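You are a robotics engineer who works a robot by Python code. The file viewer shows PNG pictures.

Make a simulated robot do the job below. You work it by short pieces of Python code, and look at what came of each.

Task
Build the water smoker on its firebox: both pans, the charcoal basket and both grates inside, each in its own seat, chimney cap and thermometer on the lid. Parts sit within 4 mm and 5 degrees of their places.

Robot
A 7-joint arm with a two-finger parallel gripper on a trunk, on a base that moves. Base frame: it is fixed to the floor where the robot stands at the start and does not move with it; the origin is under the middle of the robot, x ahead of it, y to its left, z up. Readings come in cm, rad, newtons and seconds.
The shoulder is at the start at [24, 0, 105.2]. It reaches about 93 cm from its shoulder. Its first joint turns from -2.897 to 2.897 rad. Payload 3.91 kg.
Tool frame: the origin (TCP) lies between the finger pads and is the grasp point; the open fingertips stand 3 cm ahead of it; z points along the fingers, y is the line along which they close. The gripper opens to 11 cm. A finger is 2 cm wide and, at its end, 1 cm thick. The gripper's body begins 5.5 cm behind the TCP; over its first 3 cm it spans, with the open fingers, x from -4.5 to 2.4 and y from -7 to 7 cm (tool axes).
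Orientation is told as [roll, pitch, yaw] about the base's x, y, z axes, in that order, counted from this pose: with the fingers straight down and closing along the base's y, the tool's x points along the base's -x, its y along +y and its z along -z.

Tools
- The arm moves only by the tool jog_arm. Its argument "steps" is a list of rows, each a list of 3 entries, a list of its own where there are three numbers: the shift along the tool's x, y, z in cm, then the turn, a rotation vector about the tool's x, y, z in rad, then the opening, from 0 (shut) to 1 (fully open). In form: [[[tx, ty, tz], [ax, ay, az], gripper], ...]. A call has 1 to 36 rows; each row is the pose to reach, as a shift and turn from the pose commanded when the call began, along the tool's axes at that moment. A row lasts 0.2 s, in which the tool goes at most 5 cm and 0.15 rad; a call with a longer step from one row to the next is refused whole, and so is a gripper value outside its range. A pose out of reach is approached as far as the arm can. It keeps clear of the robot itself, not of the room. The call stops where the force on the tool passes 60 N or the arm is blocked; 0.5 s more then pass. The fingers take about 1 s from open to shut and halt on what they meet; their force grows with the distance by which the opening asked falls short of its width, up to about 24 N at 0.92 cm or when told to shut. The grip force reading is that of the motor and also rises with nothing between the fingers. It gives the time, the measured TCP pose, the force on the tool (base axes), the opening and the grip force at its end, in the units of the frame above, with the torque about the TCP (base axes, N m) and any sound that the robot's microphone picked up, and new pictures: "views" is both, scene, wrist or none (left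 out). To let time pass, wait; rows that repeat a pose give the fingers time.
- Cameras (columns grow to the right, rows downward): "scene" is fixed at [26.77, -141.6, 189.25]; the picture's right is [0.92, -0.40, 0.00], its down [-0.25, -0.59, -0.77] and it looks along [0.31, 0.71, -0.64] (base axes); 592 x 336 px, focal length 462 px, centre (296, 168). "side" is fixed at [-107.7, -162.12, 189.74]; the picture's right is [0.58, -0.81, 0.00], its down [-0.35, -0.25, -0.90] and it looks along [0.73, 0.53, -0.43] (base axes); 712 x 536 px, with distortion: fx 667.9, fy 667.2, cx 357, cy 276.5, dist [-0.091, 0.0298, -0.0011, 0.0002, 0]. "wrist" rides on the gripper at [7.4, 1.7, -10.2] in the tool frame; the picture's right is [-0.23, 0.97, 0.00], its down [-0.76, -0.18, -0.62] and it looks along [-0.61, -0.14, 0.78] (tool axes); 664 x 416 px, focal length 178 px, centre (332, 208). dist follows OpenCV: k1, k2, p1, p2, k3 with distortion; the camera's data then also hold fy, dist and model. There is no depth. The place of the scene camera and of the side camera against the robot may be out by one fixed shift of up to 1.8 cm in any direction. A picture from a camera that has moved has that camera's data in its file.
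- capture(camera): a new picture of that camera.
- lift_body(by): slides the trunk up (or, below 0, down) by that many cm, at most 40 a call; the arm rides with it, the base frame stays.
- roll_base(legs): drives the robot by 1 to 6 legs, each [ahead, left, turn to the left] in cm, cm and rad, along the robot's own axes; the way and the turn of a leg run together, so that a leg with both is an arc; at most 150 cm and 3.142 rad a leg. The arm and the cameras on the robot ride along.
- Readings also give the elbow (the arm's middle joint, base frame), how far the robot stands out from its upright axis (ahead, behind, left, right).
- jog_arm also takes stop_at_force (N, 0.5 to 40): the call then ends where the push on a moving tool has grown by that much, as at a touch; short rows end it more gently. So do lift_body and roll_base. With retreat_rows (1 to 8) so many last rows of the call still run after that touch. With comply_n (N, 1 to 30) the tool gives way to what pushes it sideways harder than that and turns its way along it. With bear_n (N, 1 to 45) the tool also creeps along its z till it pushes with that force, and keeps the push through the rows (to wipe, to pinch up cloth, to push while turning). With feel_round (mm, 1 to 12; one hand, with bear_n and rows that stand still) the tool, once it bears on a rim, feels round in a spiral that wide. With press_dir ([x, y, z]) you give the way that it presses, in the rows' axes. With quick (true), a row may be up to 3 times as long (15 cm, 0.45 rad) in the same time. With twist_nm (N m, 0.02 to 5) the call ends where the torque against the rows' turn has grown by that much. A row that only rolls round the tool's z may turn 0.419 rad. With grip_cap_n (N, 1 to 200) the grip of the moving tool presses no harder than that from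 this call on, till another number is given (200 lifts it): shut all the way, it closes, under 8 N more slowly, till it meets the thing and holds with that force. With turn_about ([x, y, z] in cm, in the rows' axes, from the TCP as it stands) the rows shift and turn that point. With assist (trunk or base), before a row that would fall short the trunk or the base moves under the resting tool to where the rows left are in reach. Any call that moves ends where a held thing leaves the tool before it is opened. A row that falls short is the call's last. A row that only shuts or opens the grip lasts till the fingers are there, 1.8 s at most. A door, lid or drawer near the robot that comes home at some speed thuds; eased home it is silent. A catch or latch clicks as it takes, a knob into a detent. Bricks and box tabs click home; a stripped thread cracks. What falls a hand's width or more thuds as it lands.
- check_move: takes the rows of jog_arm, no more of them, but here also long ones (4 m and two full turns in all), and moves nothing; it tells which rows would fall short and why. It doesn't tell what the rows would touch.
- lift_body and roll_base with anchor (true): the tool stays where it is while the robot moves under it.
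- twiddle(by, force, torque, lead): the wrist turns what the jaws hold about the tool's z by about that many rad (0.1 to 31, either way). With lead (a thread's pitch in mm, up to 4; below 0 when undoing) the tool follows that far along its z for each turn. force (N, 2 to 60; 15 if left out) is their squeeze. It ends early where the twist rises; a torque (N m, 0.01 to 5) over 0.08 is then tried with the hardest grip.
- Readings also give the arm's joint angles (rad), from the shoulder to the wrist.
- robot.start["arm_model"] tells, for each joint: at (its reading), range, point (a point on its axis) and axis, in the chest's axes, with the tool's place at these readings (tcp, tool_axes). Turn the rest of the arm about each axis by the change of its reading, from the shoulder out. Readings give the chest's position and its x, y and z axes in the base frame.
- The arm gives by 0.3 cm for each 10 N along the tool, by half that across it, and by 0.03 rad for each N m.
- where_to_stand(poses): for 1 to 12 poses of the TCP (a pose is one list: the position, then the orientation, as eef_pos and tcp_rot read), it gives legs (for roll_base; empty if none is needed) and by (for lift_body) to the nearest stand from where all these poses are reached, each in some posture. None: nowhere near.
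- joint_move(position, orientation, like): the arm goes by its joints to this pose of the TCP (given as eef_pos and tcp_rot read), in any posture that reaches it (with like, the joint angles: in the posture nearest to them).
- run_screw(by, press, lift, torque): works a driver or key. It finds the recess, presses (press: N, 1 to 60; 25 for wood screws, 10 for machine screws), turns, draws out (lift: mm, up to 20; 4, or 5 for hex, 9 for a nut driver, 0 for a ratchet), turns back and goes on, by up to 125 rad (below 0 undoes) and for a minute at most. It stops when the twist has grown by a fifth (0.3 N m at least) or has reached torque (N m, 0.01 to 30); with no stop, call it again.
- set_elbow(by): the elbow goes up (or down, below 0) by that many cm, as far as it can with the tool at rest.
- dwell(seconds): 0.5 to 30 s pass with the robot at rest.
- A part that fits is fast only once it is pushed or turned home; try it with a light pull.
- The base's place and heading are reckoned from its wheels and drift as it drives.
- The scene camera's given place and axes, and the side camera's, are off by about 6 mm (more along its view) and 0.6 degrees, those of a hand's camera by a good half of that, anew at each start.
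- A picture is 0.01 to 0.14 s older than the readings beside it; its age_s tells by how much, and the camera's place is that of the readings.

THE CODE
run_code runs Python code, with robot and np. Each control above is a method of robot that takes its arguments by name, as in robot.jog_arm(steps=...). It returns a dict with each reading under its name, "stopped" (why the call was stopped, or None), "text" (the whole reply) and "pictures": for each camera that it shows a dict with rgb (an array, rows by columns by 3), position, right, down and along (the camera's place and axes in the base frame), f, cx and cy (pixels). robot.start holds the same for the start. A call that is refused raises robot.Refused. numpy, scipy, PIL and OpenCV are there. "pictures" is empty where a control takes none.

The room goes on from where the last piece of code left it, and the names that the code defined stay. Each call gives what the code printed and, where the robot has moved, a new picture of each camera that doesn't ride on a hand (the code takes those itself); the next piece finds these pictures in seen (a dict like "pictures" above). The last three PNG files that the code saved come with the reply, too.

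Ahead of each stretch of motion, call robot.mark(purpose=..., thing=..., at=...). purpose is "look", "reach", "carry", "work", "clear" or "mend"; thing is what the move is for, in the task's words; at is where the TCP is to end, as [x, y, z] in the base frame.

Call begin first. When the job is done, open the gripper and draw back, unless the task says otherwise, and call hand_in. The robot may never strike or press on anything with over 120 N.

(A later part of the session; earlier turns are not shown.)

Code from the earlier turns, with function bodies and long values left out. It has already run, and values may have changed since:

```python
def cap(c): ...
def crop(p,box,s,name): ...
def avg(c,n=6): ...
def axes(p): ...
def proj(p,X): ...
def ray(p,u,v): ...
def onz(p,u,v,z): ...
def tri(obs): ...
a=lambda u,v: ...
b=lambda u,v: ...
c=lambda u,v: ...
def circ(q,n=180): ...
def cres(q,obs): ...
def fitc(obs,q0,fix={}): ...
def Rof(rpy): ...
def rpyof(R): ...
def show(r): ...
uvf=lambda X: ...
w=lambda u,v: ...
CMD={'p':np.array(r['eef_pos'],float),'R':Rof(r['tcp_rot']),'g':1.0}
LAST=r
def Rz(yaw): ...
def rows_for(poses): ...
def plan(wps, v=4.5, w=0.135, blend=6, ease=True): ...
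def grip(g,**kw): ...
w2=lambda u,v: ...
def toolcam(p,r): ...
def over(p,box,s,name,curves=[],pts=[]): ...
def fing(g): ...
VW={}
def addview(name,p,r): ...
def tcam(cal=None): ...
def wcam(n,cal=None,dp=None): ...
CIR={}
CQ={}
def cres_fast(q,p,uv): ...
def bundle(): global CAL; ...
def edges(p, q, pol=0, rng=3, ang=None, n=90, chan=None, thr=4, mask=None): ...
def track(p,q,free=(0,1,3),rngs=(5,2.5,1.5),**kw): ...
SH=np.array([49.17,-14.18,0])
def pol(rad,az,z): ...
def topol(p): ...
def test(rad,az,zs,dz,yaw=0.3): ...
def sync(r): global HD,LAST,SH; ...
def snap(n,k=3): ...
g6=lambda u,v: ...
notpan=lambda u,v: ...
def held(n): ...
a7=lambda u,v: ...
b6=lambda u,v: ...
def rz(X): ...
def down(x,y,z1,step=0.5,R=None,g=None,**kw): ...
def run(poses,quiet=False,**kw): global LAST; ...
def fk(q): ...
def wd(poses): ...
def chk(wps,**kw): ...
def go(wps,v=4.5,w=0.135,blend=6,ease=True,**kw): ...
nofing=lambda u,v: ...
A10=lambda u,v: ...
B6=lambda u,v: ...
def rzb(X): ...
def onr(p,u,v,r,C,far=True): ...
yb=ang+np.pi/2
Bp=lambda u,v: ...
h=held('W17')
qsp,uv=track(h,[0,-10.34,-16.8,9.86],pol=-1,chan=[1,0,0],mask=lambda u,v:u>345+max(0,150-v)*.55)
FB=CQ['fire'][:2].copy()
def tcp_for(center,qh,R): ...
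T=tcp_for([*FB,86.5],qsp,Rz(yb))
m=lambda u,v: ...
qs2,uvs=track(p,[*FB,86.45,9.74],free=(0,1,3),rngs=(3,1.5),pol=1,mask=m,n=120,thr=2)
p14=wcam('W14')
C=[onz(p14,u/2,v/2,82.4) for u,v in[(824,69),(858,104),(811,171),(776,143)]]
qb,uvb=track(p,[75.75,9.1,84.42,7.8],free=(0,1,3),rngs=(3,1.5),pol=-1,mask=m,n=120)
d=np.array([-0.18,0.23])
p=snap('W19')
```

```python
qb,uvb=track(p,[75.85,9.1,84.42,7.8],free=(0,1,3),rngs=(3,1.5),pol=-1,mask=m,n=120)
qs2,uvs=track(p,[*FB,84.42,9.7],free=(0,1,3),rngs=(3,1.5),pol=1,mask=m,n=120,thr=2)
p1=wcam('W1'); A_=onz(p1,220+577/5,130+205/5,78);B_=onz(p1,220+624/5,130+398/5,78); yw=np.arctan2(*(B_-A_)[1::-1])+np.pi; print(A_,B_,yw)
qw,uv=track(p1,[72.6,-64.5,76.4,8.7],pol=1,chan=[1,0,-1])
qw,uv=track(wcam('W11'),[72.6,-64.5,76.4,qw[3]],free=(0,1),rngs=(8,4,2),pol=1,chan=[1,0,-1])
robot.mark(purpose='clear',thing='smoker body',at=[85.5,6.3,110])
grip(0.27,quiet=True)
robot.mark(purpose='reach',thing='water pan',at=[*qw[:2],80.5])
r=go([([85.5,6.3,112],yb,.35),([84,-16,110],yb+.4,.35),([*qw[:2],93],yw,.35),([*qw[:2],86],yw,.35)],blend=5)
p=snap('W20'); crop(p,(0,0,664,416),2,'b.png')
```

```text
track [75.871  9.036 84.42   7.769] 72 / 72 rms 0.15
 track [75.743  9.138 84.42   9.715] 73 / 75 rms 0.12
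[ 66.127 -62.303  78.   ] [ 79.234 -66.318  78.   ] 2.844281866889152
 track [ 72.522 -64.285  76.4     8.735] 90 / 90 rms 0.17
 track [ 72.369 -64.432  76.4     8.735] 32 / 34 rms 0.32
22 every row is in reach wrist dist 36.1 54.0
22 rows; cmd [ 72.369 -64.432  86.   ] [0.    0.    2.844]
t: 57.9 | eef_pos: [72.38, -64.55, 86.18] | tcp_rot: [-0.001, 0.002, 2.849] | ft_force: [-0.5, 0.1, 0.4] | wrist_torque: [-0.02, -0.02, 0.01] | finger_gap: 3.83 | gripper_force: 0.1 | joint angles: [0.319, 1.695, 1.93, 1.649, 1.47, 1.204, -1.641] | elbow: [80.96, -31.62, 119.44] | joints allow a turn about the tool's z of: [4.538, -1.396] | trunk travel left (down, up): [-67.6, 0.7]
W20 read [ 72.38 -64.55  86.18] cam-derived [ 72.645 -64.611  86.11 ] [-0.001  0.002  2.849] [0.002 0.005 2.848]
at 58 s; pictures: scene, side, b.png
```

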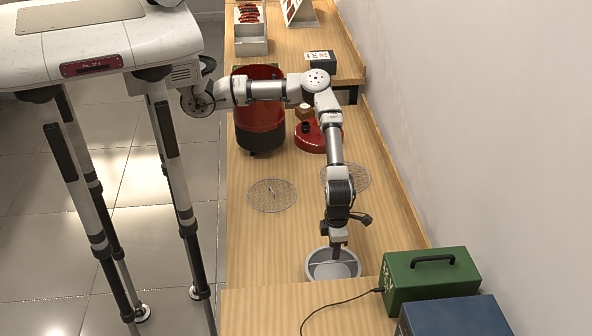

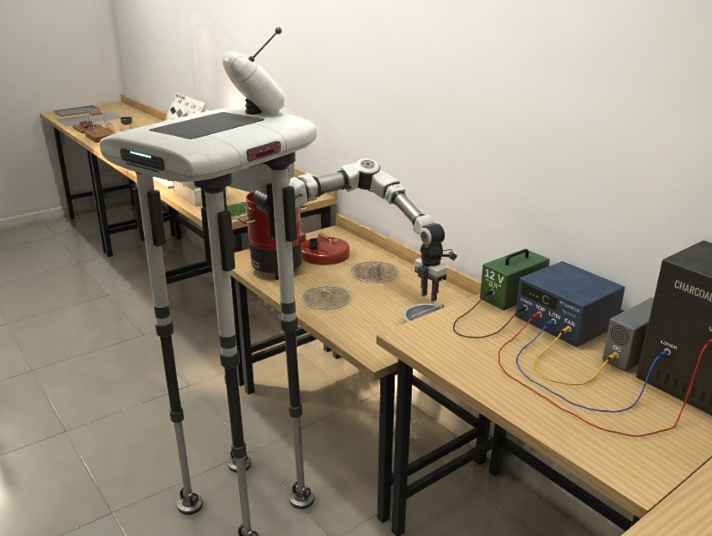

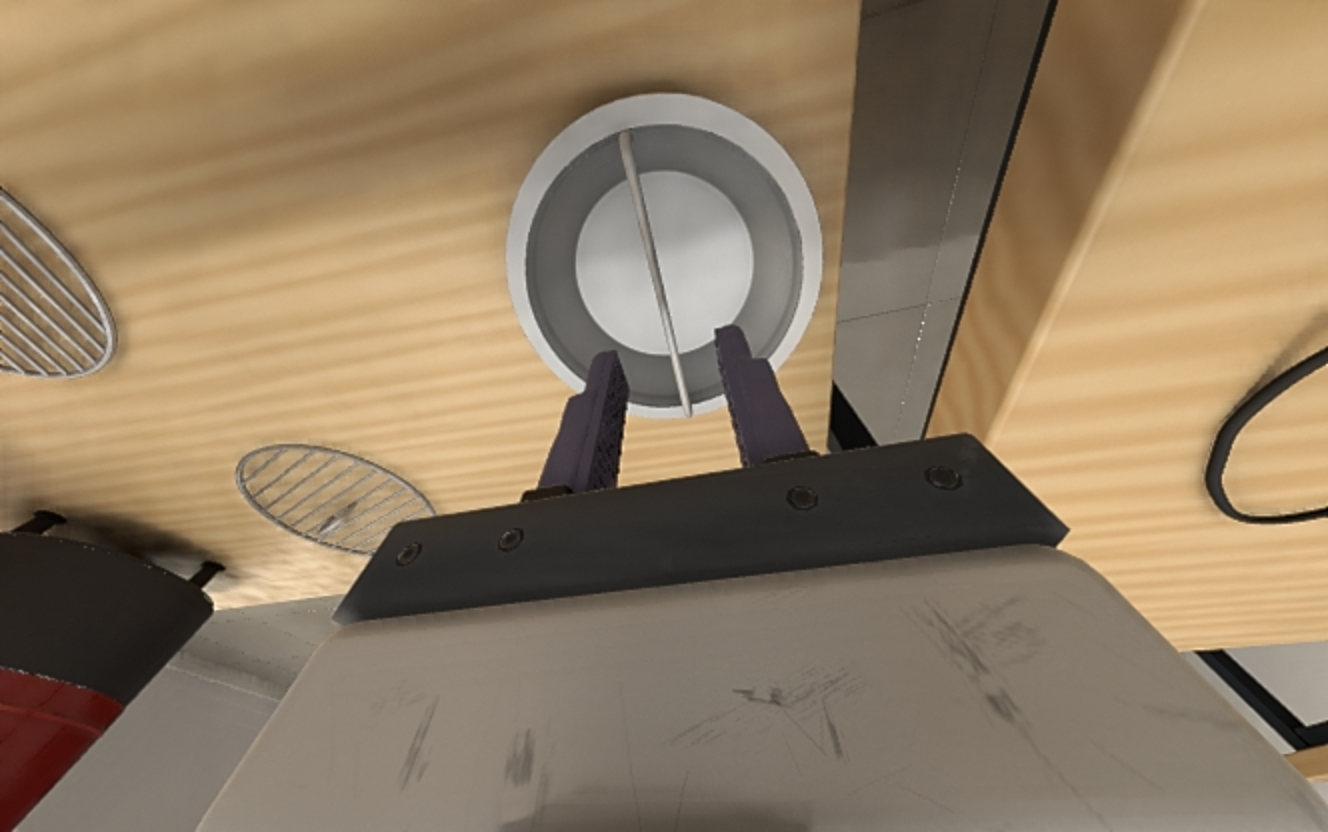

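```python
CIR['water']={}
q,uv=track(p,qw,pol=1,chan=[1,0,-1],mask=lambda u,v:v<178,n=120); CIR['water']['W20']=uv; CQ['water']=q
for n in('W11','W12'):
    q_,uv=track(wcam(n),q,free=(0,1),rngs=(8,4,2),pol=-1,chan=[0,0,1],n=120); CIR['water'][n]=uv
bundle(); p=wcam('W20')
for z in(77,77.5,78,78.5): 
    A_=onz(p,312.3,68.5,z);B_=onz(p,344.3,206.5,z); print(A_,B_,(A_+B_)/2,np.arctan2(*(B_-A_)[1::-1]))
over(p,(240,35,430,220),6,'a.png',[proj(p,circ(CQ['water']))],[[312.3,68.5],[344.3,206.5]])
over(wcam('W11'),(0,0,170,140),6,'b.png',[proj(wcam('W11'),circ(CQ['water']))],CIR['water']['W11'])
```

```text
track [ 72.645 -64.518  76.4     8.636] 77 / 77 rms 0.18
 track [ 72.195 -64.244  76.4     8.636] 30 / 45 rms 0.4
 track [ 72.233 -64.389  76.4     8.636] 25 / 27 rms 0.33
cal [-0.125 -0.332  0.147 -0.006  0.002 -0.003] sd [0.05  0.029 0.098 0.001 0.001 0.001] fing [-0.053  0.091 -0.006] cost 91.28993905916519
knob [ 50.129 -59.623  75.787] [0.135 0.189 0.694]
tc [ 38.248 -65.147  72.801] [0.158 0.221 0.525]
nc [ 37.921 -66.006  86.164] [0.088 0.124 0.186]
ash [ 50.302 -59.869  73.462   6.976] [0.053 0.064 0.17  0.038]
fire [75.846  9.065 85.435 10.452] [0.045 0.041 0.105 0.04 ]
g1 [ 68.544 -22.653  72.209   9.444] [0.051 0.056 0.112 0.018]
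body [ 90.465 -48.784  91.844  10.337] [0.054 0.057 0.106 0.025]
water [ 72.504 -64.466  76.103   8.767] [0.054 0.054 0.105 0.029]
[ 79.72  -66.602  77.   ] [ 65.171 -62.145  77.   ] [ 72.446 -64.373  77.   ] 2.8442675988565456
[ 79.701 -66.639  77.5  ] [ 65.531 -62.297  77.5  ] [ 72.616 -64.468  77.5  ] 2.8442675988565465
[ 79.682 -66.675  78.   ] [ 65.891 -62.449  78.   ] [ 72.787 -64.562  78.   ] 2.844267598856546
[ 79.663 -66.712  78.5  ] [ 66.251 -62.602  78.5  ] [ 72.957 -64.657  78.5  ] 2.8442675988565456
at 58 s; pictures: a.png, b.png
```

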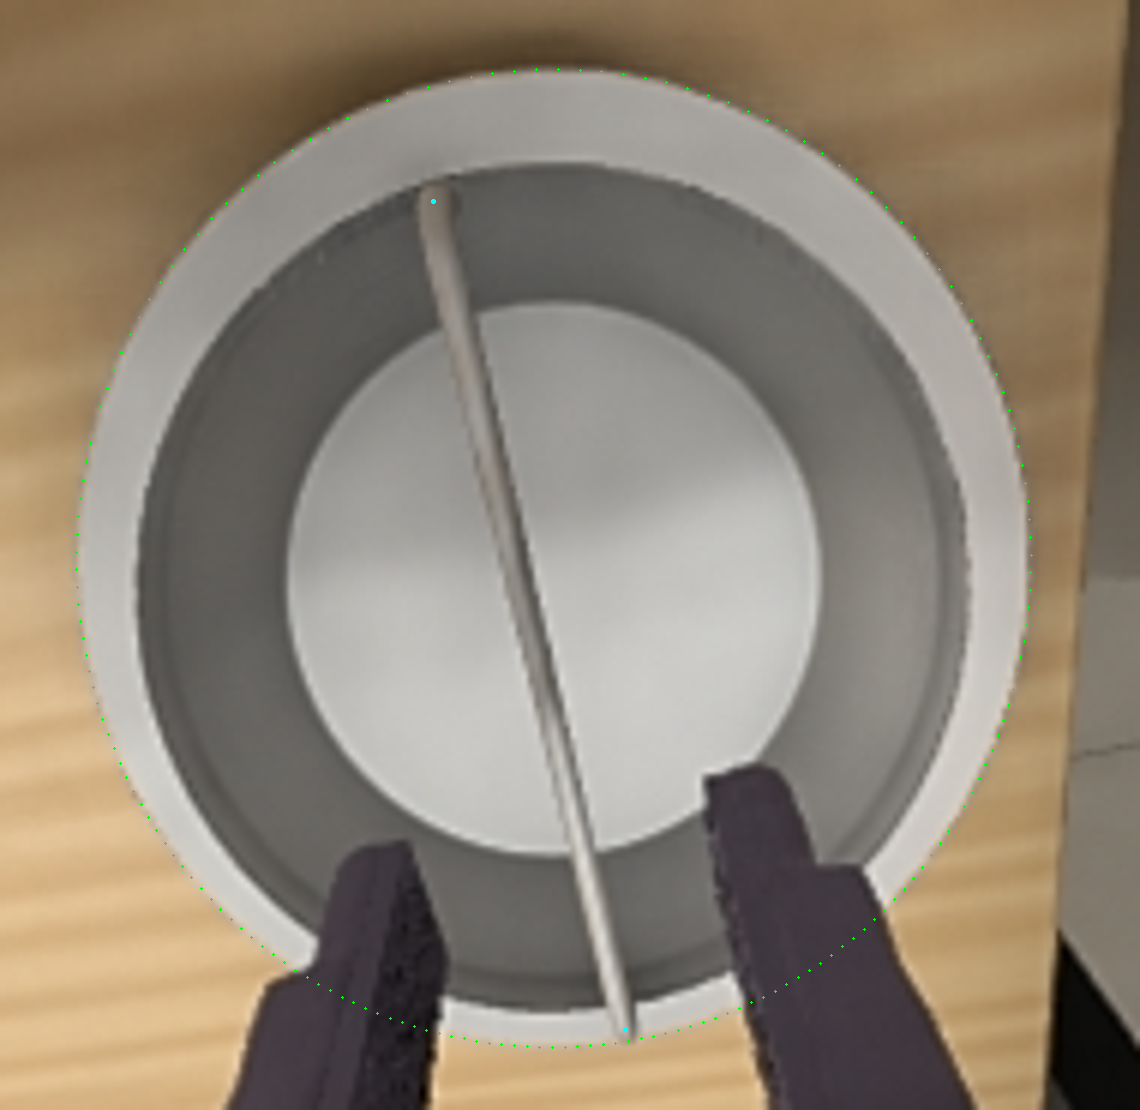

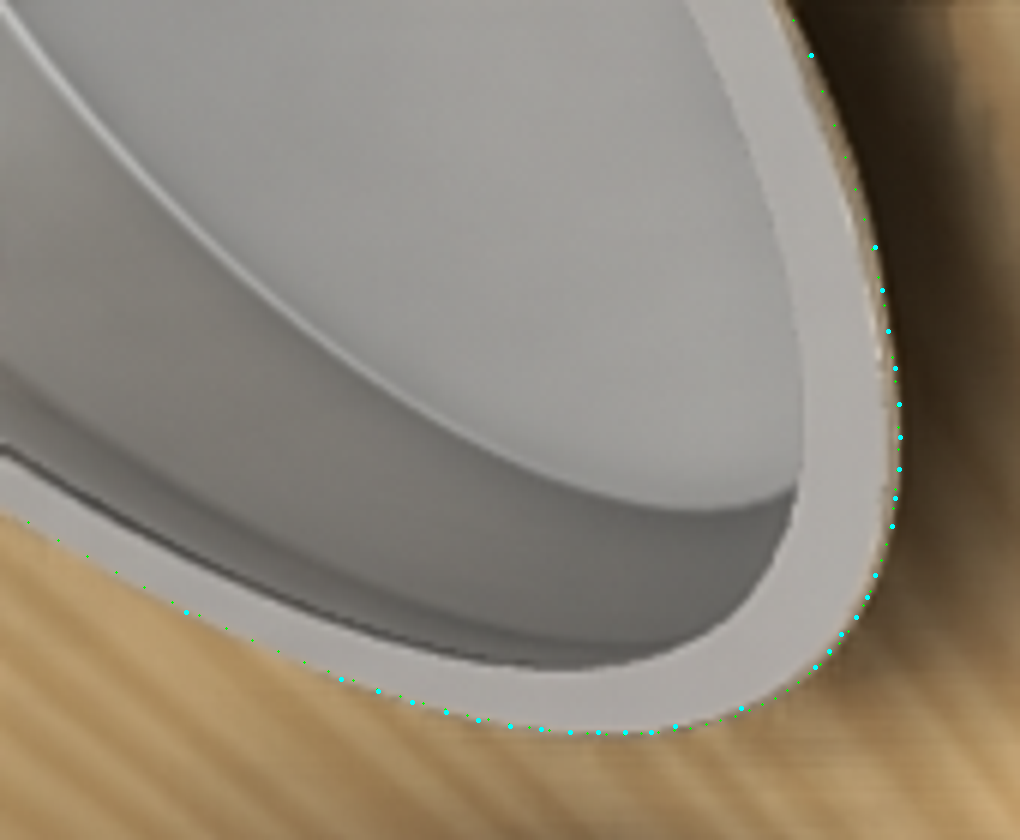

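```python
del CIR['water']; bundle()
r=go([([72.5,-64.4,79.3],2.843,.24)],v=3,quiet=True)
r=grip(0)
p=snap('W21'); crop(p,(0,0,664,416),2,'b.png')
h=held('W21'); qh,uvh=track(h,[0,0,-3,8.65],free=(0,1,2),pol=1,chan=[1,0,-1],mask=lambda u,v:v<200)
BB=np.array([75.78,9.1])
wp=[([73,-63,92],2.843,0),([80,-24,115],2.843,0),([*BB,115],2.843,0),([*BB,110],2.843,0)]
chk(wp+[([*BB,94.5],2.843,0)],v=4,blend=5)
```

```text
cal [-0.105 -0.321  0.11  -0.005  0.002 -0.003] sd [0.055 0.029 0.104 0.001 0.001 0.001] fing [-0.05   0.103 -0.005] cost 77.26521989247325
knob [ 50.111 -59.605  75.829] [0.136 0.19  0.696]
tc [ 38.224 -65.129  72.834] [0.16  0.222 0.525]
nc [ 37.901 -65.986  86.203] [0.09  0.125 0.189]
ash [ 50.283 -59.853  73.498   6.977] [0.056 0.065 0.173 0.038]
fire [75.833  9.057 85.467 10.455] [0.046 0.042 0.107 0.041]
g1 [ 68.519 -22.655  72.253   9.443] [0.056 0.06  0.112 0.018]
body [ 90.442 -48.793  91.88   10.343] [0.055 0.068 0.111 0.026]
5 every row is in reach wrist dist 54.2 55.7
1 rows; cmd [ 72.5 -64.4  79.3] [0.    0.    2.843]
t: 60.1 | eef_pos: [72.62, -64.66, 79.51] | tcp_rot: [0.001, 0.0, 2.849] | ft_force: [0.0, -0.6, 1.3] | mean force: [0.12, -0.05, -0.25] | wrist_torque: [0.01, -0.01, -0.02] | finger_gap: 0.46 | gripper_force: 23.4 | joint angles: [0.356, 1.592, 2.012, 1.578, 1.55, 1.127, -1.635] | elbow: [80.59, -32.63, 115.36] | joints allow a turn about the tool's z of: [4.538, -1.571] | trunk travel left (down, up): [-67.6, 0.7]
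W21 read [ 72.62 -64.66  79.51] cam-derived [ 72.734 -64.59   79.324] [0.001 0.    2.849] [0.002 0.003 2.849]
 track [-0.108 -0.028 -3.109  8.65 ] 51 / 52 rms 0.26
30 every row is in reach wrist dist 36.2 55.1
at 60 s; pictures: scene, side, b.png
```

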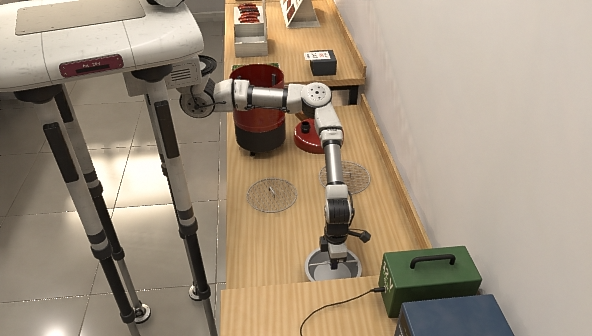

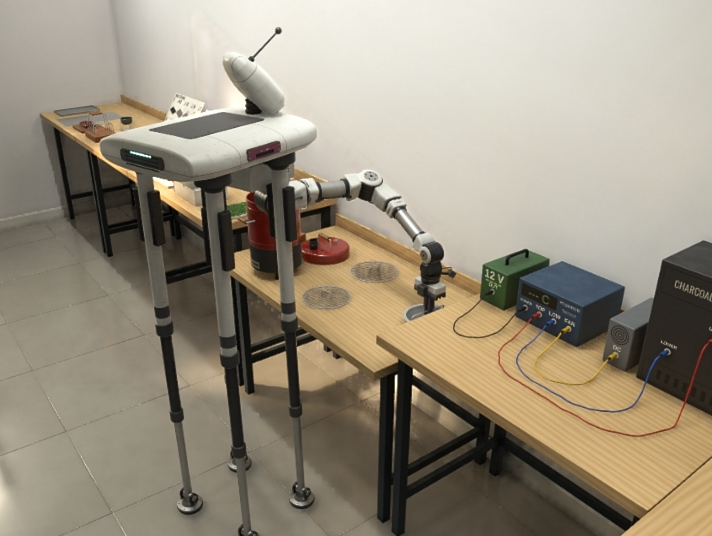

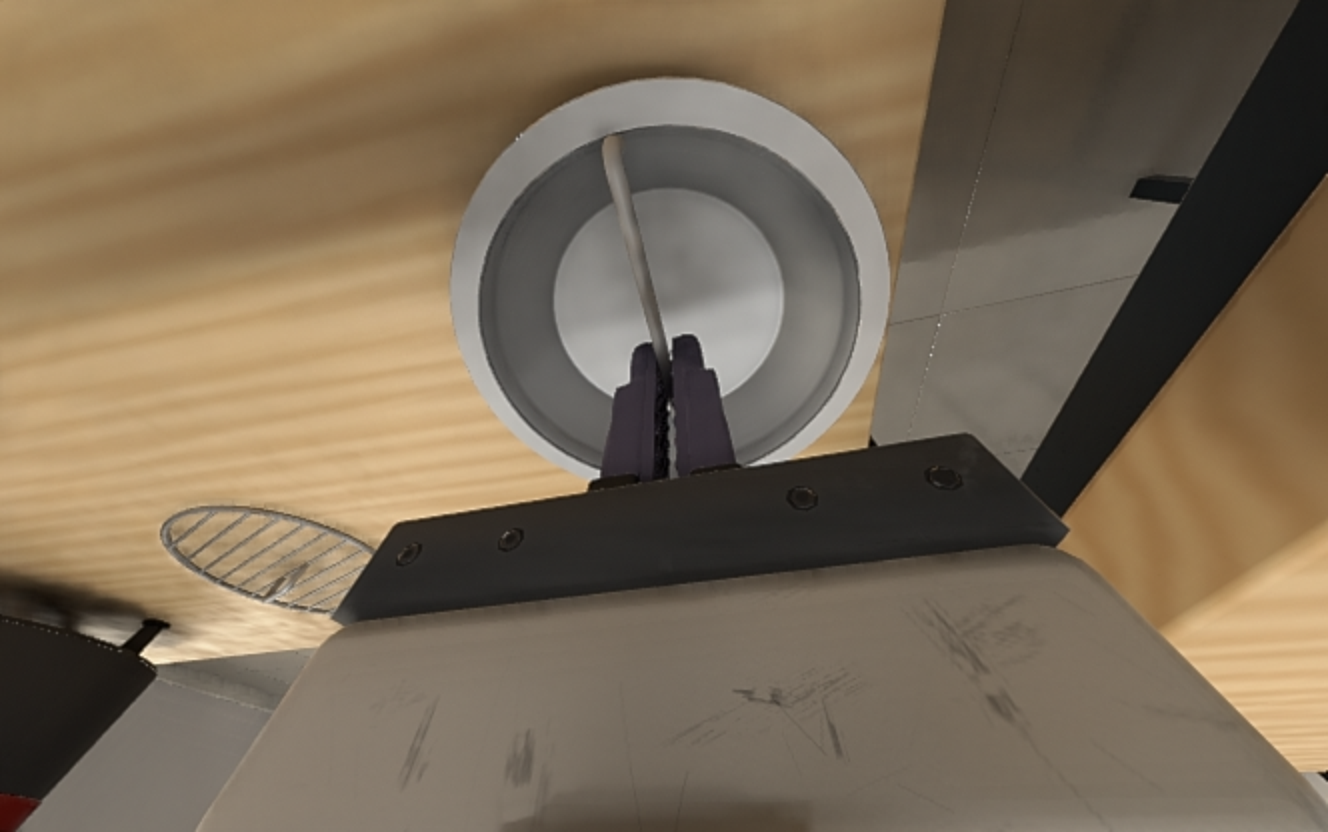

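```python
robot.mark(purpose='carry',thing='water pan',at=[*BB,95.3])
r=go(wp,v=3.6,blend=5)
p=snap('W22'); crop(p,(0,0,664,416),2,'b.png')
```

```text
29 every row is in reach wrist dist 36.2 55.2
29 rows; cmd [ 75.78   9.1  110.  ] [0.    0.    2.843]
t: 66.3 | eef_pos: [75.86, 9.01, 110.08] | tcp_rot: [-0.001, 0.0, 2.849] | ft_force: [-0.4, -0.6, -2.8] | wrist_torque: [0.01, 0.01, 0.02] | finger_gap: 0.46 | gripper_force: 23.7 | joint angles: [-1.885, 1.82, 1.288, 2.14, 1.208, 1.665, -0.019] | elbow: [40.77, 17.0, 125.89] | joints allow a turn about the tool's z of: [2.967, -0.698] | trunk travel left (down, up): [-67.6, 0.7]
W22 read [ 75.86   9.01 110.08] cam-derived [ 75.969   9.06  110.057] [-0.001  0.     2.849] [0.001 0.001 2.85 ]
at 66 s; pictures: scene, side, b.png
```

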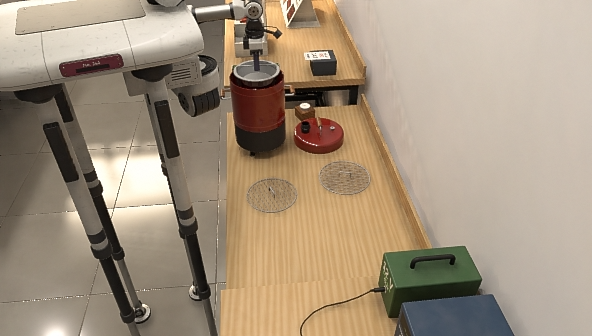

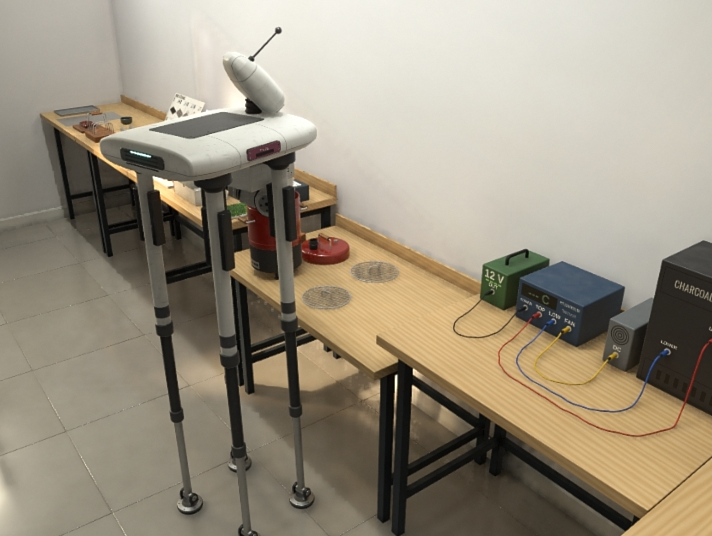

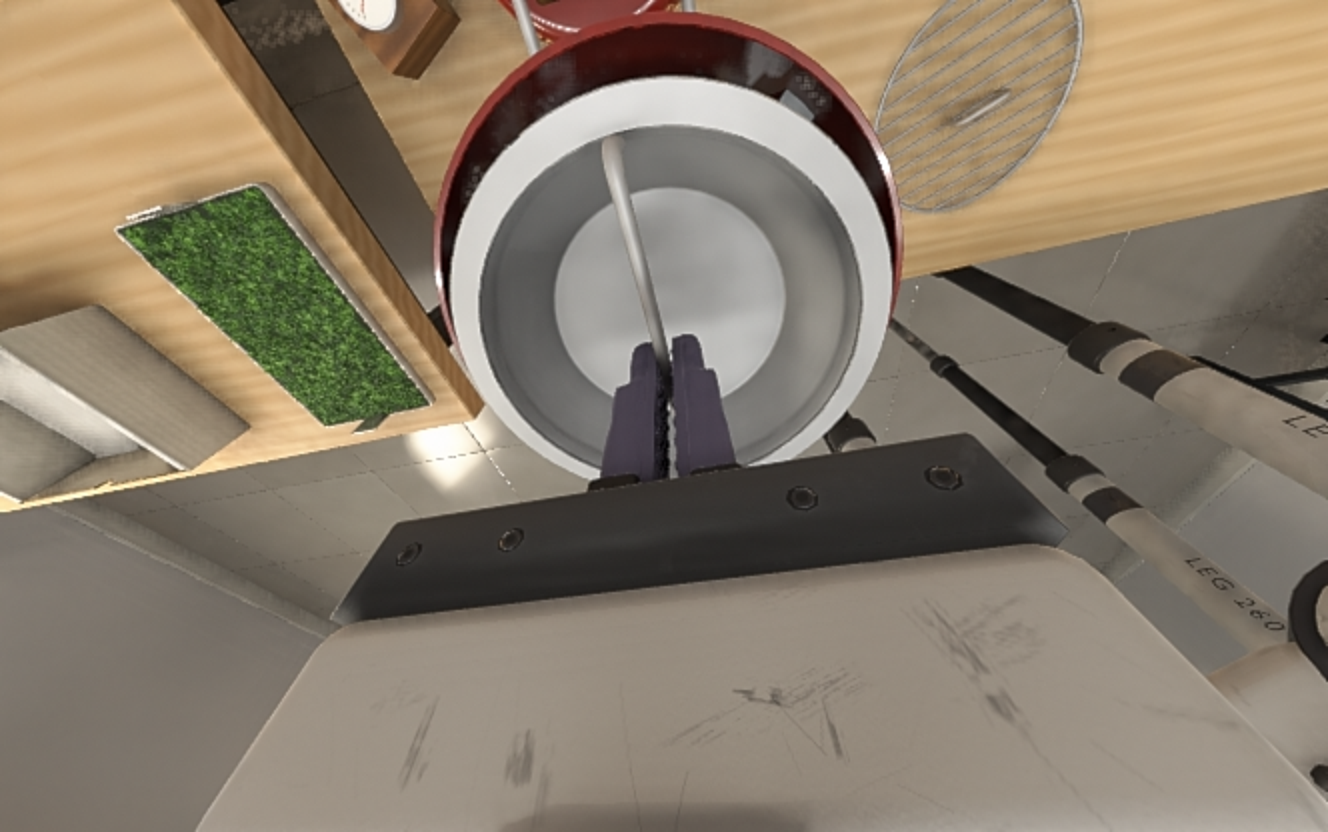

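```python
qB,uvB=track(p,[*BB,104.2,10.47],free=(0,1,2),rngs=(3,1.5),pol=1,chan=[0,1,0],mask=lambda u,v:v<150 and not(255<u<350),n=180)
qP,uvP=track(p,[*BB,106.9,8.65],free=(0,1,2),rngs=(3,1.5),pol=-1,chan=[0,0,1],mask=lambda u,v:v<222,n=180)
over(p,(200,0,470,250),4,'a.png',[proj(p,circ(qB)),proj(p,circ(qP))])
d=qB[:2]-qP[:2]; print(d)
d=np.clip(d,-.3,.3)
r=go([([*(CMD['p'][:2]+d),100.2],2.843,0)],v=2.5)
p=snap('W23'); crop(p,(0,0,664,416),2,'b.png')
```

```text
track [ 75.699   9.12  104.302  10.47 ] 49 / 50 rms 0.22
 track [ 75.817   9.002 106.973   8.65 ] 115 / 121 rms 0.26
[-0.118  0.118]
6 every row is in reach wrist dist 38.4 40.3
6 rows; cmd [ 75.662   9.218 100.2  ] [0.    0.    2.843]
t: 67.9 | eef_pos: [75.65, 9.04, 100.32] | tcp_rot: [0.001, 0.0, 2.849] | ft_force: [-0.5, 0.6, -2.6] | wrist_torque: [0.01, 0.01, -0.02] | finger_gap: 0.46 | gripper_force: 23.9 | joint angles: [-1.89, 1.71, 1.503, 2.224, 1.417, 1.538, -0.049] | elbow: [40.58, 18.16, 121.35] | joints allow a turn about the tool's z of: [2.967, -2.967] | trunk travel left (down, up): [-67.6, 0.7]
W23 read [ 75.65   9.04 100.32] cam-derived [ 75.758   9.033 100.237] [0.001 0.    2.849] [0.001 0.003 2.849]
at 68 s; pictures: scene, side, a.png, b.png
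```

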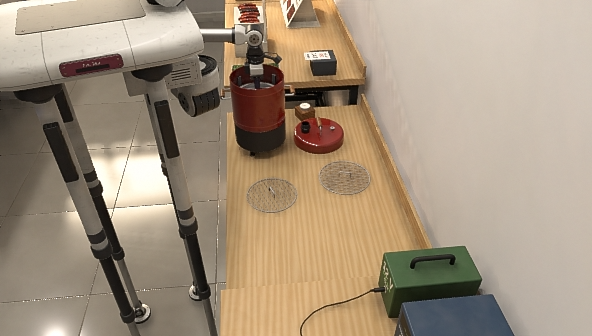

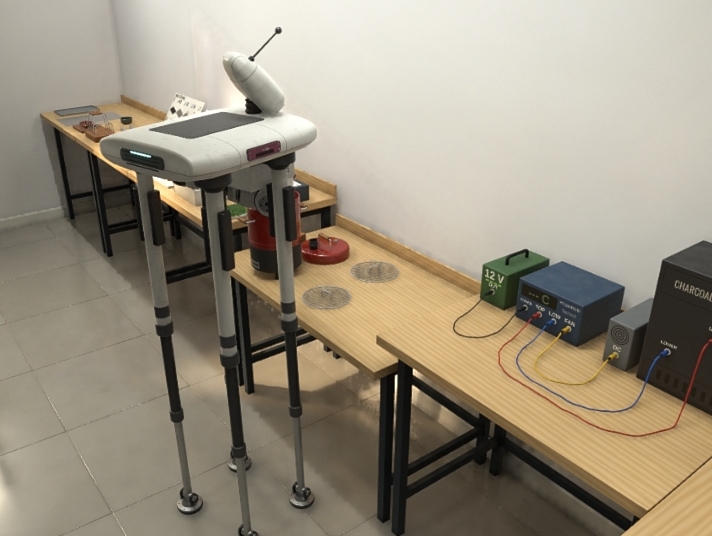

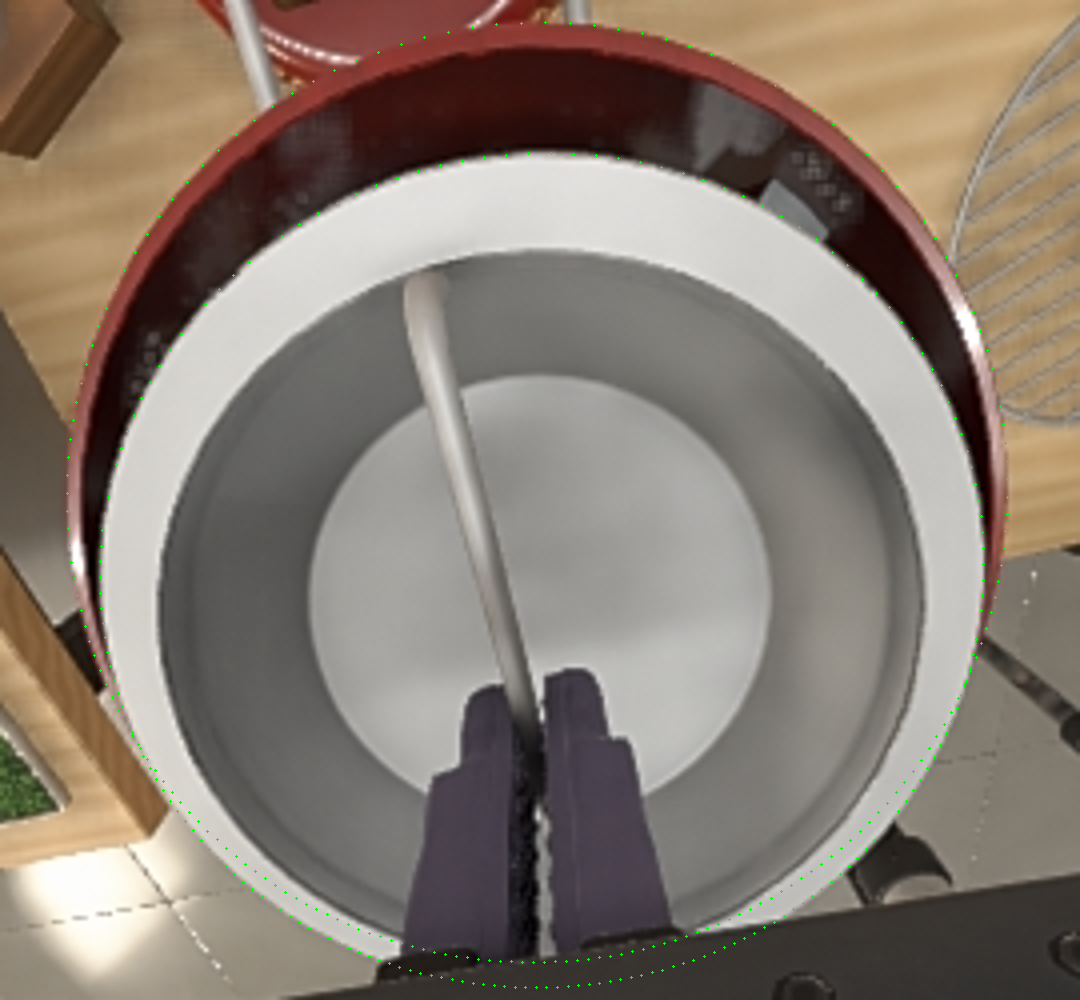

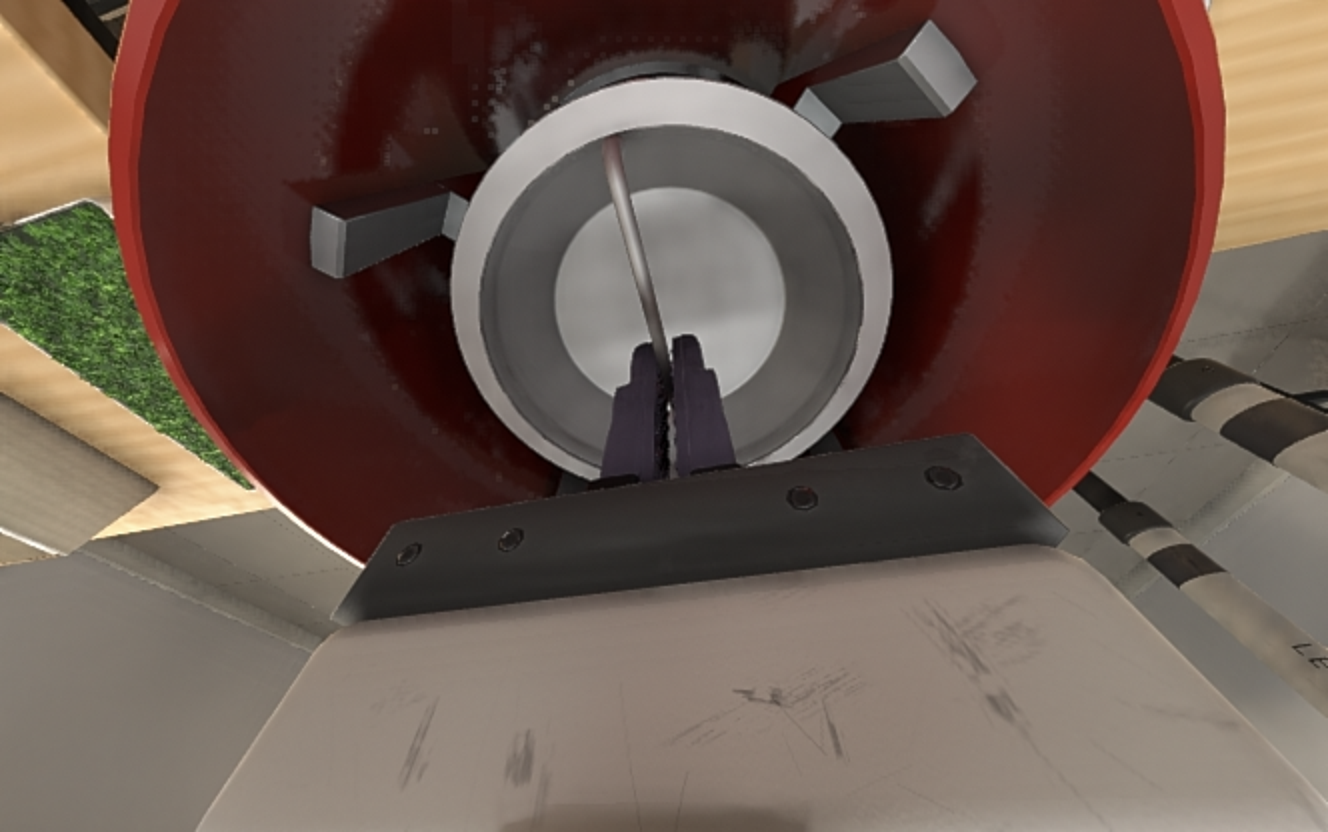

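```python
qB2,uvB2=track(p,qB,free=(0,1,2),rngs=(6,3,1.5),pol=1,chan=[-.5,1,0],mask=lambda u,v:v<235,n=180)
qP,uvP=track(p,[*qB[:2],97.1,8.65],free=(0,1,2),rngs=(3,1.5),pol=-1,chan=[0,0,1],mask=lambda u,v:v<222,n=180)
CIR['top']={'W22':uvB,'W23':uvB2}; CQ['top']=qB2
d=np.clip(qB2[:2]-qP[:2],-.25,.25); print(d)
r=down(*(CMD['p'][:2]+d),94.3,stop_at_force=5)
p=snap('W24'); crop(p,(0,0,664,416),2,'b.png')
```

```text
track [ 75.751   9.173 104.325  10.47 ] 44 / 48 rms 0.22
 track [75.573  8.994 97.201  8.65 ] 119 / 123 rms 0.23
[0.178 0.179]
12 rows; cmd [75.84   9.397 95.21 ] [0.    0.    2.843]
t: 70.8 | eef_pos: [75.61, 9.11, 95.21] | tcp_rot: [0.001, 0.0, 2.849] | ft_force: [-0.3, -0.3, -2.8] | wrist_torque: [0.01, -0.02, -0.02] | finger_gap: 0.46 | gripper_force: 24.0 | joint angles: [-1.88, 1.656, 1.623, 2.227, 1.532, 1.477, -0.054] | elbow: [40.68, 17.9, 119.0] | joints allow a turn about the tool's z of: [2.967, -2.967] | trunk travel left (down, up): [-67.6, 0.7] | stopped in row 12: the force on the tool changed by as much as was asked; the commanded pose now lies on the row's line, as far along as the tool got
W24 read [75.61  9.11 95.21] cam-derived [75.835  9.244 95.228] [0.001 0.    2.849] [0.001 0.004 2.85 ]
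at 71 s; pictures: scene, side, b.png
```

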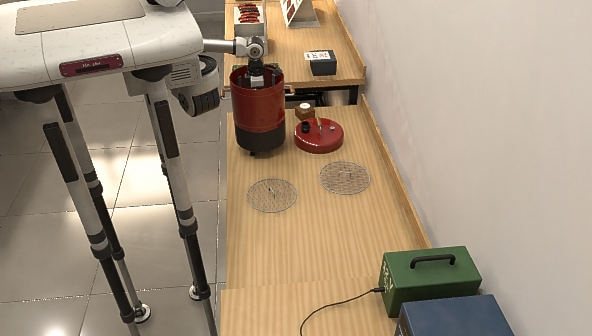

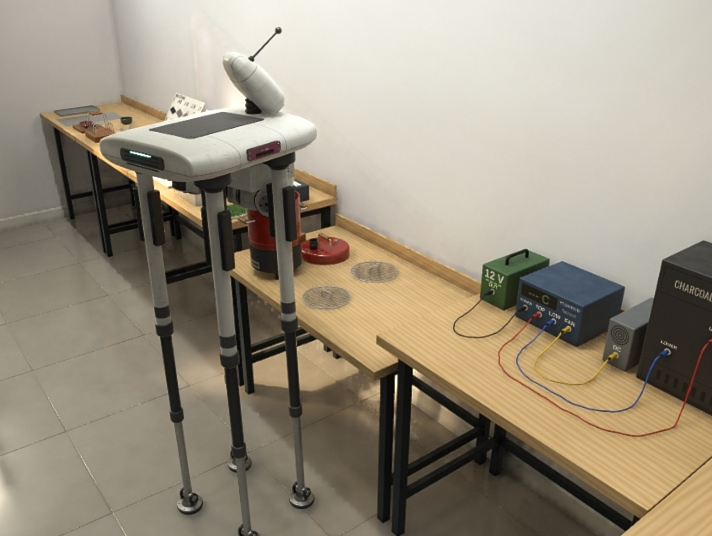

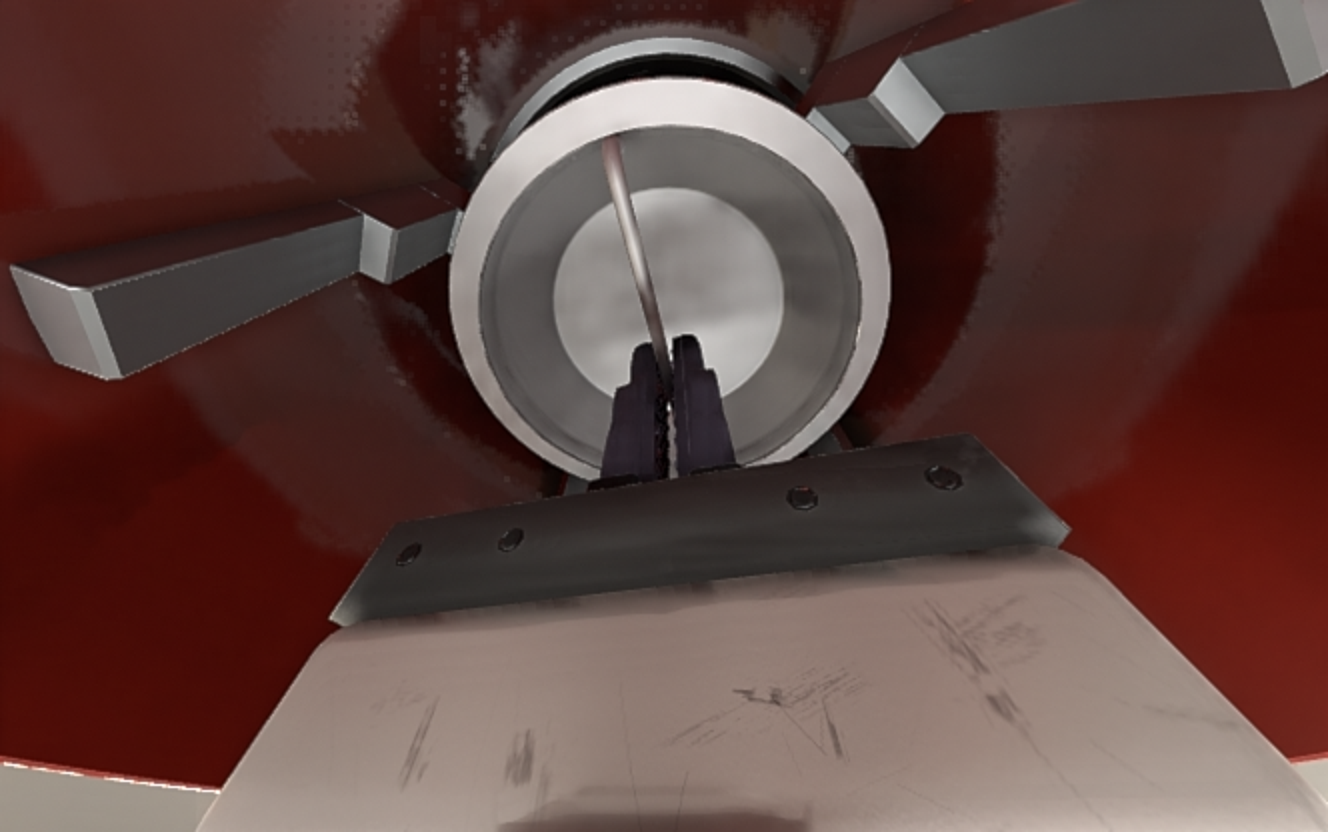

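```python
CMD['p']=np.array([75.74,9.22,95.22]); CMD['R']=Rz(2.848)
CIR['g2']={}
for n,mk in(('W7',lambda u,v:v<252),('W18',None),('W19',None),('W20',None),('W22',lambda u,v:u>452),('W13',None)):
    q_,uv=track(wcam(n),[97.8,-25.2,72.3,10.0],free=(0,1,3) if n in('W7','W22') else (0,1),rngs=(7,3,1.5),pol=1,chan=[1,0,-1.0],n=120,mask=mk); CIR['g2'][n]=uv; CQ['g2']=q_
bundle()
crop(wcam('W6'),(150,20,230,70),10,'a.png');crop(wcam('W10'),(350,130,410,180),12,'b.png');crop(wcam('W7'),(40,55,130,100),10,'c.png')
```

```text
track [ 98.116 -24.375  72.3    10.127] 89 / 89 rms 0.3
 track [ 98.107 -24.483  72.3    10.   ] 39 / 39 rms 0.13
 track [ 98.011 -24.493  72.3    10.   ] 36 / 36 rms 0.16
 track [ 98.138 -24.829  72.3    10.   ] 37 / 41 rms 0.34
Traceback (most recent call last):
  File "code42", line 5, in <module>
    q_,uv=track(wcam(n),[97.8,-25.2,72.3,10.0],free=(0,1,3) if n in('W7','W22') else (0,1),rngs=(7,3,1.5),pol=1,chan=[1,0,-1.0],n=120,mask=mk); CIR['g2'][n]=uv; CQ['g2']=q_
          ~~~~~^^^^^^^^^^^^^^^^^^^^^^^^^^^^^^^^^^^^^^^^^^^^^^^^^^^^^^^^^^^^^^^^^^^^^^^^^^^^^^^^^^^^^^^^^^^^^^^^^^^^^^^^^^^^^^^^^^^^^^^^^^^^^^^
  File "code9", line 77, in track
    s=least_squares(f,q[free],loss='cauchy',f_scale=.4); q[free]=s.x
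  File "code9", line 76, in f
    qq=q.copy();qq[free]=x;return cres_fast(qq,p,uv)
                                  ~~~~~~~~~^^^^^^^^^
  File "code9", line 26, in cres_fast
    d=np.c_[(uv[:,0]-p['cx'])/p['f'],(uv[:,1]-p['cy'])/p['f'],np.ones(len(uv))]@axes(p)
             ~~^^^^^
IndexError: too many indices for array: array is 1-dimensional, but 2 were indexed
at 71 s; pictures: none, as the robot has not moved
```

```python
q_,uv=track(wcam('W22'),CQ['g1'],rngs=(5,3,1.5),pol=1,chan=[1,0,-1.0],n=120,mask=lambda u,v:u>452); CIR['g1']['W22']=uv
bundle()
crop(wcam('W6'),(150,20,230,70),10,'a.png');crop(wcam('W10'),(350,130,410,180),12,'b.png');crop(wcam('W22'),(460,30,520,75),12,'c.png')
```

```text
track [ 68.477 -22.733  72.253   9.457] 60 / 60 rms 0.18
cal [-0.134 -0.343  0.164 -0.005  0.002 -0.003] sd [0.049 0.027 0.093 0.001 0.001 0.001] fing [-0.054  0.085 -0.007] cost 96.83994374231102
knob [ 50.128 -59.641  75.766] [0.133 0.188 0.693]
tc [ 38.246 -65.171  72.788] [0.157 0.22  0.524]
nc [ 37.924 -66.027  86.153] [0.087 0.122 0.184]
ash [ 50.299 -59.887  73.442   6.977] [0.05  0.058 0.167 0.038]
fire [75.836  9.03  85.446 10.429] [0.039 0.037 0.101 0.04 ]
g1 [ 68.542 -22.652  72.235   9.436] [0.037 0.054 0.103 0.017]
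body [ 90.471 -48.754  91.84   10.342] [0.05  0.067 0.103 0.028]
top [ 75.732   9.159 104.293  10.431] [0.07  0.055 0.13  0.084]
g2 [ 98.201 -24.568  72.117  10.125] [0.053 0.06  0.111 0.029]
at 71 s; pictures: a.png, b.png, c.png
```

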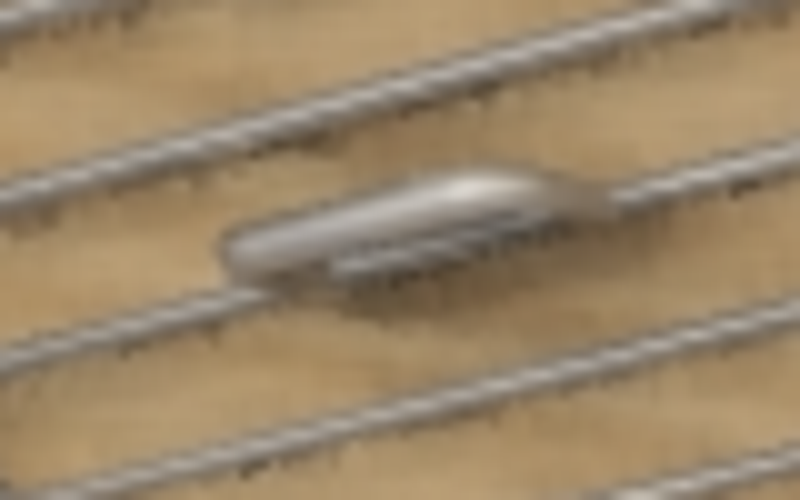

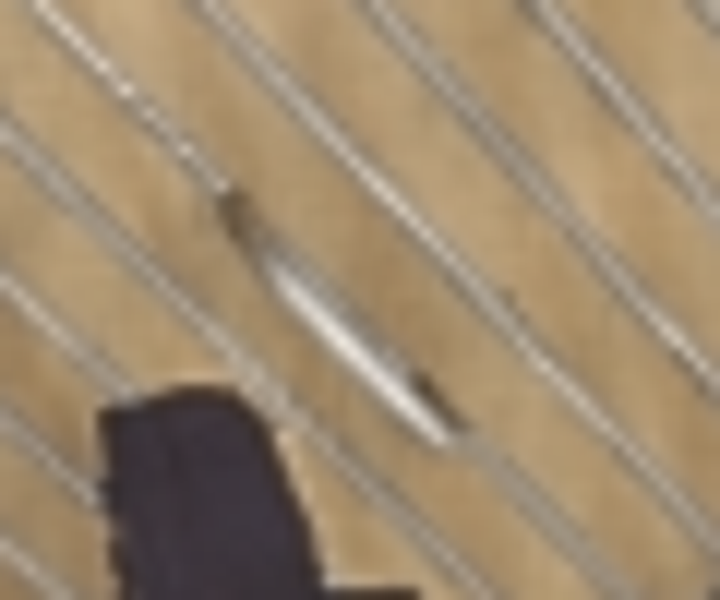

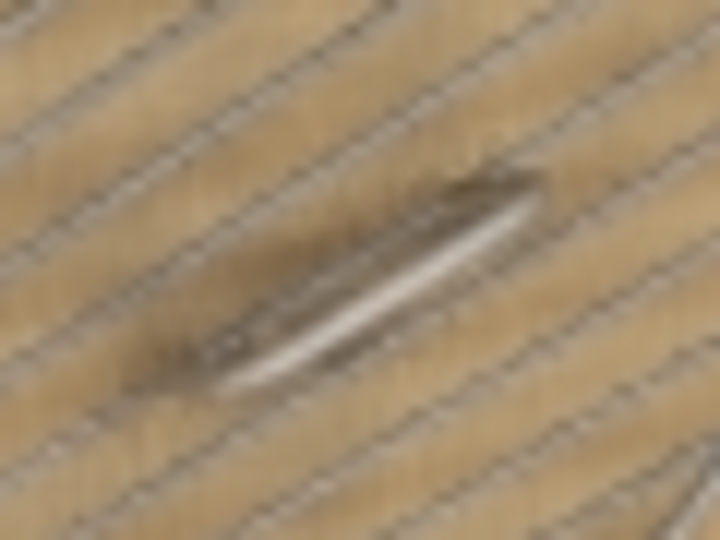

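```python
p6,p10,p22=wcam('W6'),wcam('W10'),wcam('W22')
print(tri([(p6,150+24.5,20+25),(p10,350+275/12,130+275/12),(p22,460+530/12,30+207/12)]))
print(tri([(p6,150+47,20+18.7),(p10,350+440/12,130+435/12),(p22,460+240/12,30+383/12)]))
A_=onz(p6,150,20+36.2,72.3);B_=onz(p6,230,20+15.8,72.3); yg=np.arctan2(*(B_-A_)[1::-1]); print(A_,B_,yg)
A_=onz(p10,350+40/12,130,72.3);B_=onz(p10,350+635/12,180,72.3); print(np.arctan2(*(B_-A_)[1::-1]))
G1=CQ['g1'][:2].copy(); SH[2]=LAST['chest position'][2]; print(SH,topol(G1))
az=topol(G1)[1]
wp=[([75.74,9.22,112],2.848,.4),([80,-16,110],2.3,.45),(pol(27,az,86),yg,.5),(pol(22.3,az,78.8),yg,.5)]
chk(wp+[([*G1,76],yg,.4)],blend=5); print(wd(plan(wp,blend=5)))
```

```text
(array([ 68.63, -24.51,  74.43]), [array([-0.5,  0.2]), array([ 0.3, -0.1]), array([-0.4, -0. ])])
(array([ 68.41, -20.8 ,  74.35]), [array([ 2.2, -0.3]), array([ 0.1, -0.1]), array([ 1.7, -0.9])])
[ 68.983 -30.203  72.3  ] [ 68.372 -17.426  72.3  ] 1.6186259455190986
1.6267378485749329
[ 48.15 -17.17 116.13] (np.float64(21.116407900513963), np.float64(-0.25459482634252545))
19 every row is in reach wrist dist 27.9 40.4
[38.202 38.471 39.228 40.298 39.782 37.961 36.471 35.438 34.904 34.25  32.508 30.601 29.196 28.374 28.179 28.184 27.971 27.878 27.938]
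at 71 s; pictures: scene, side
```

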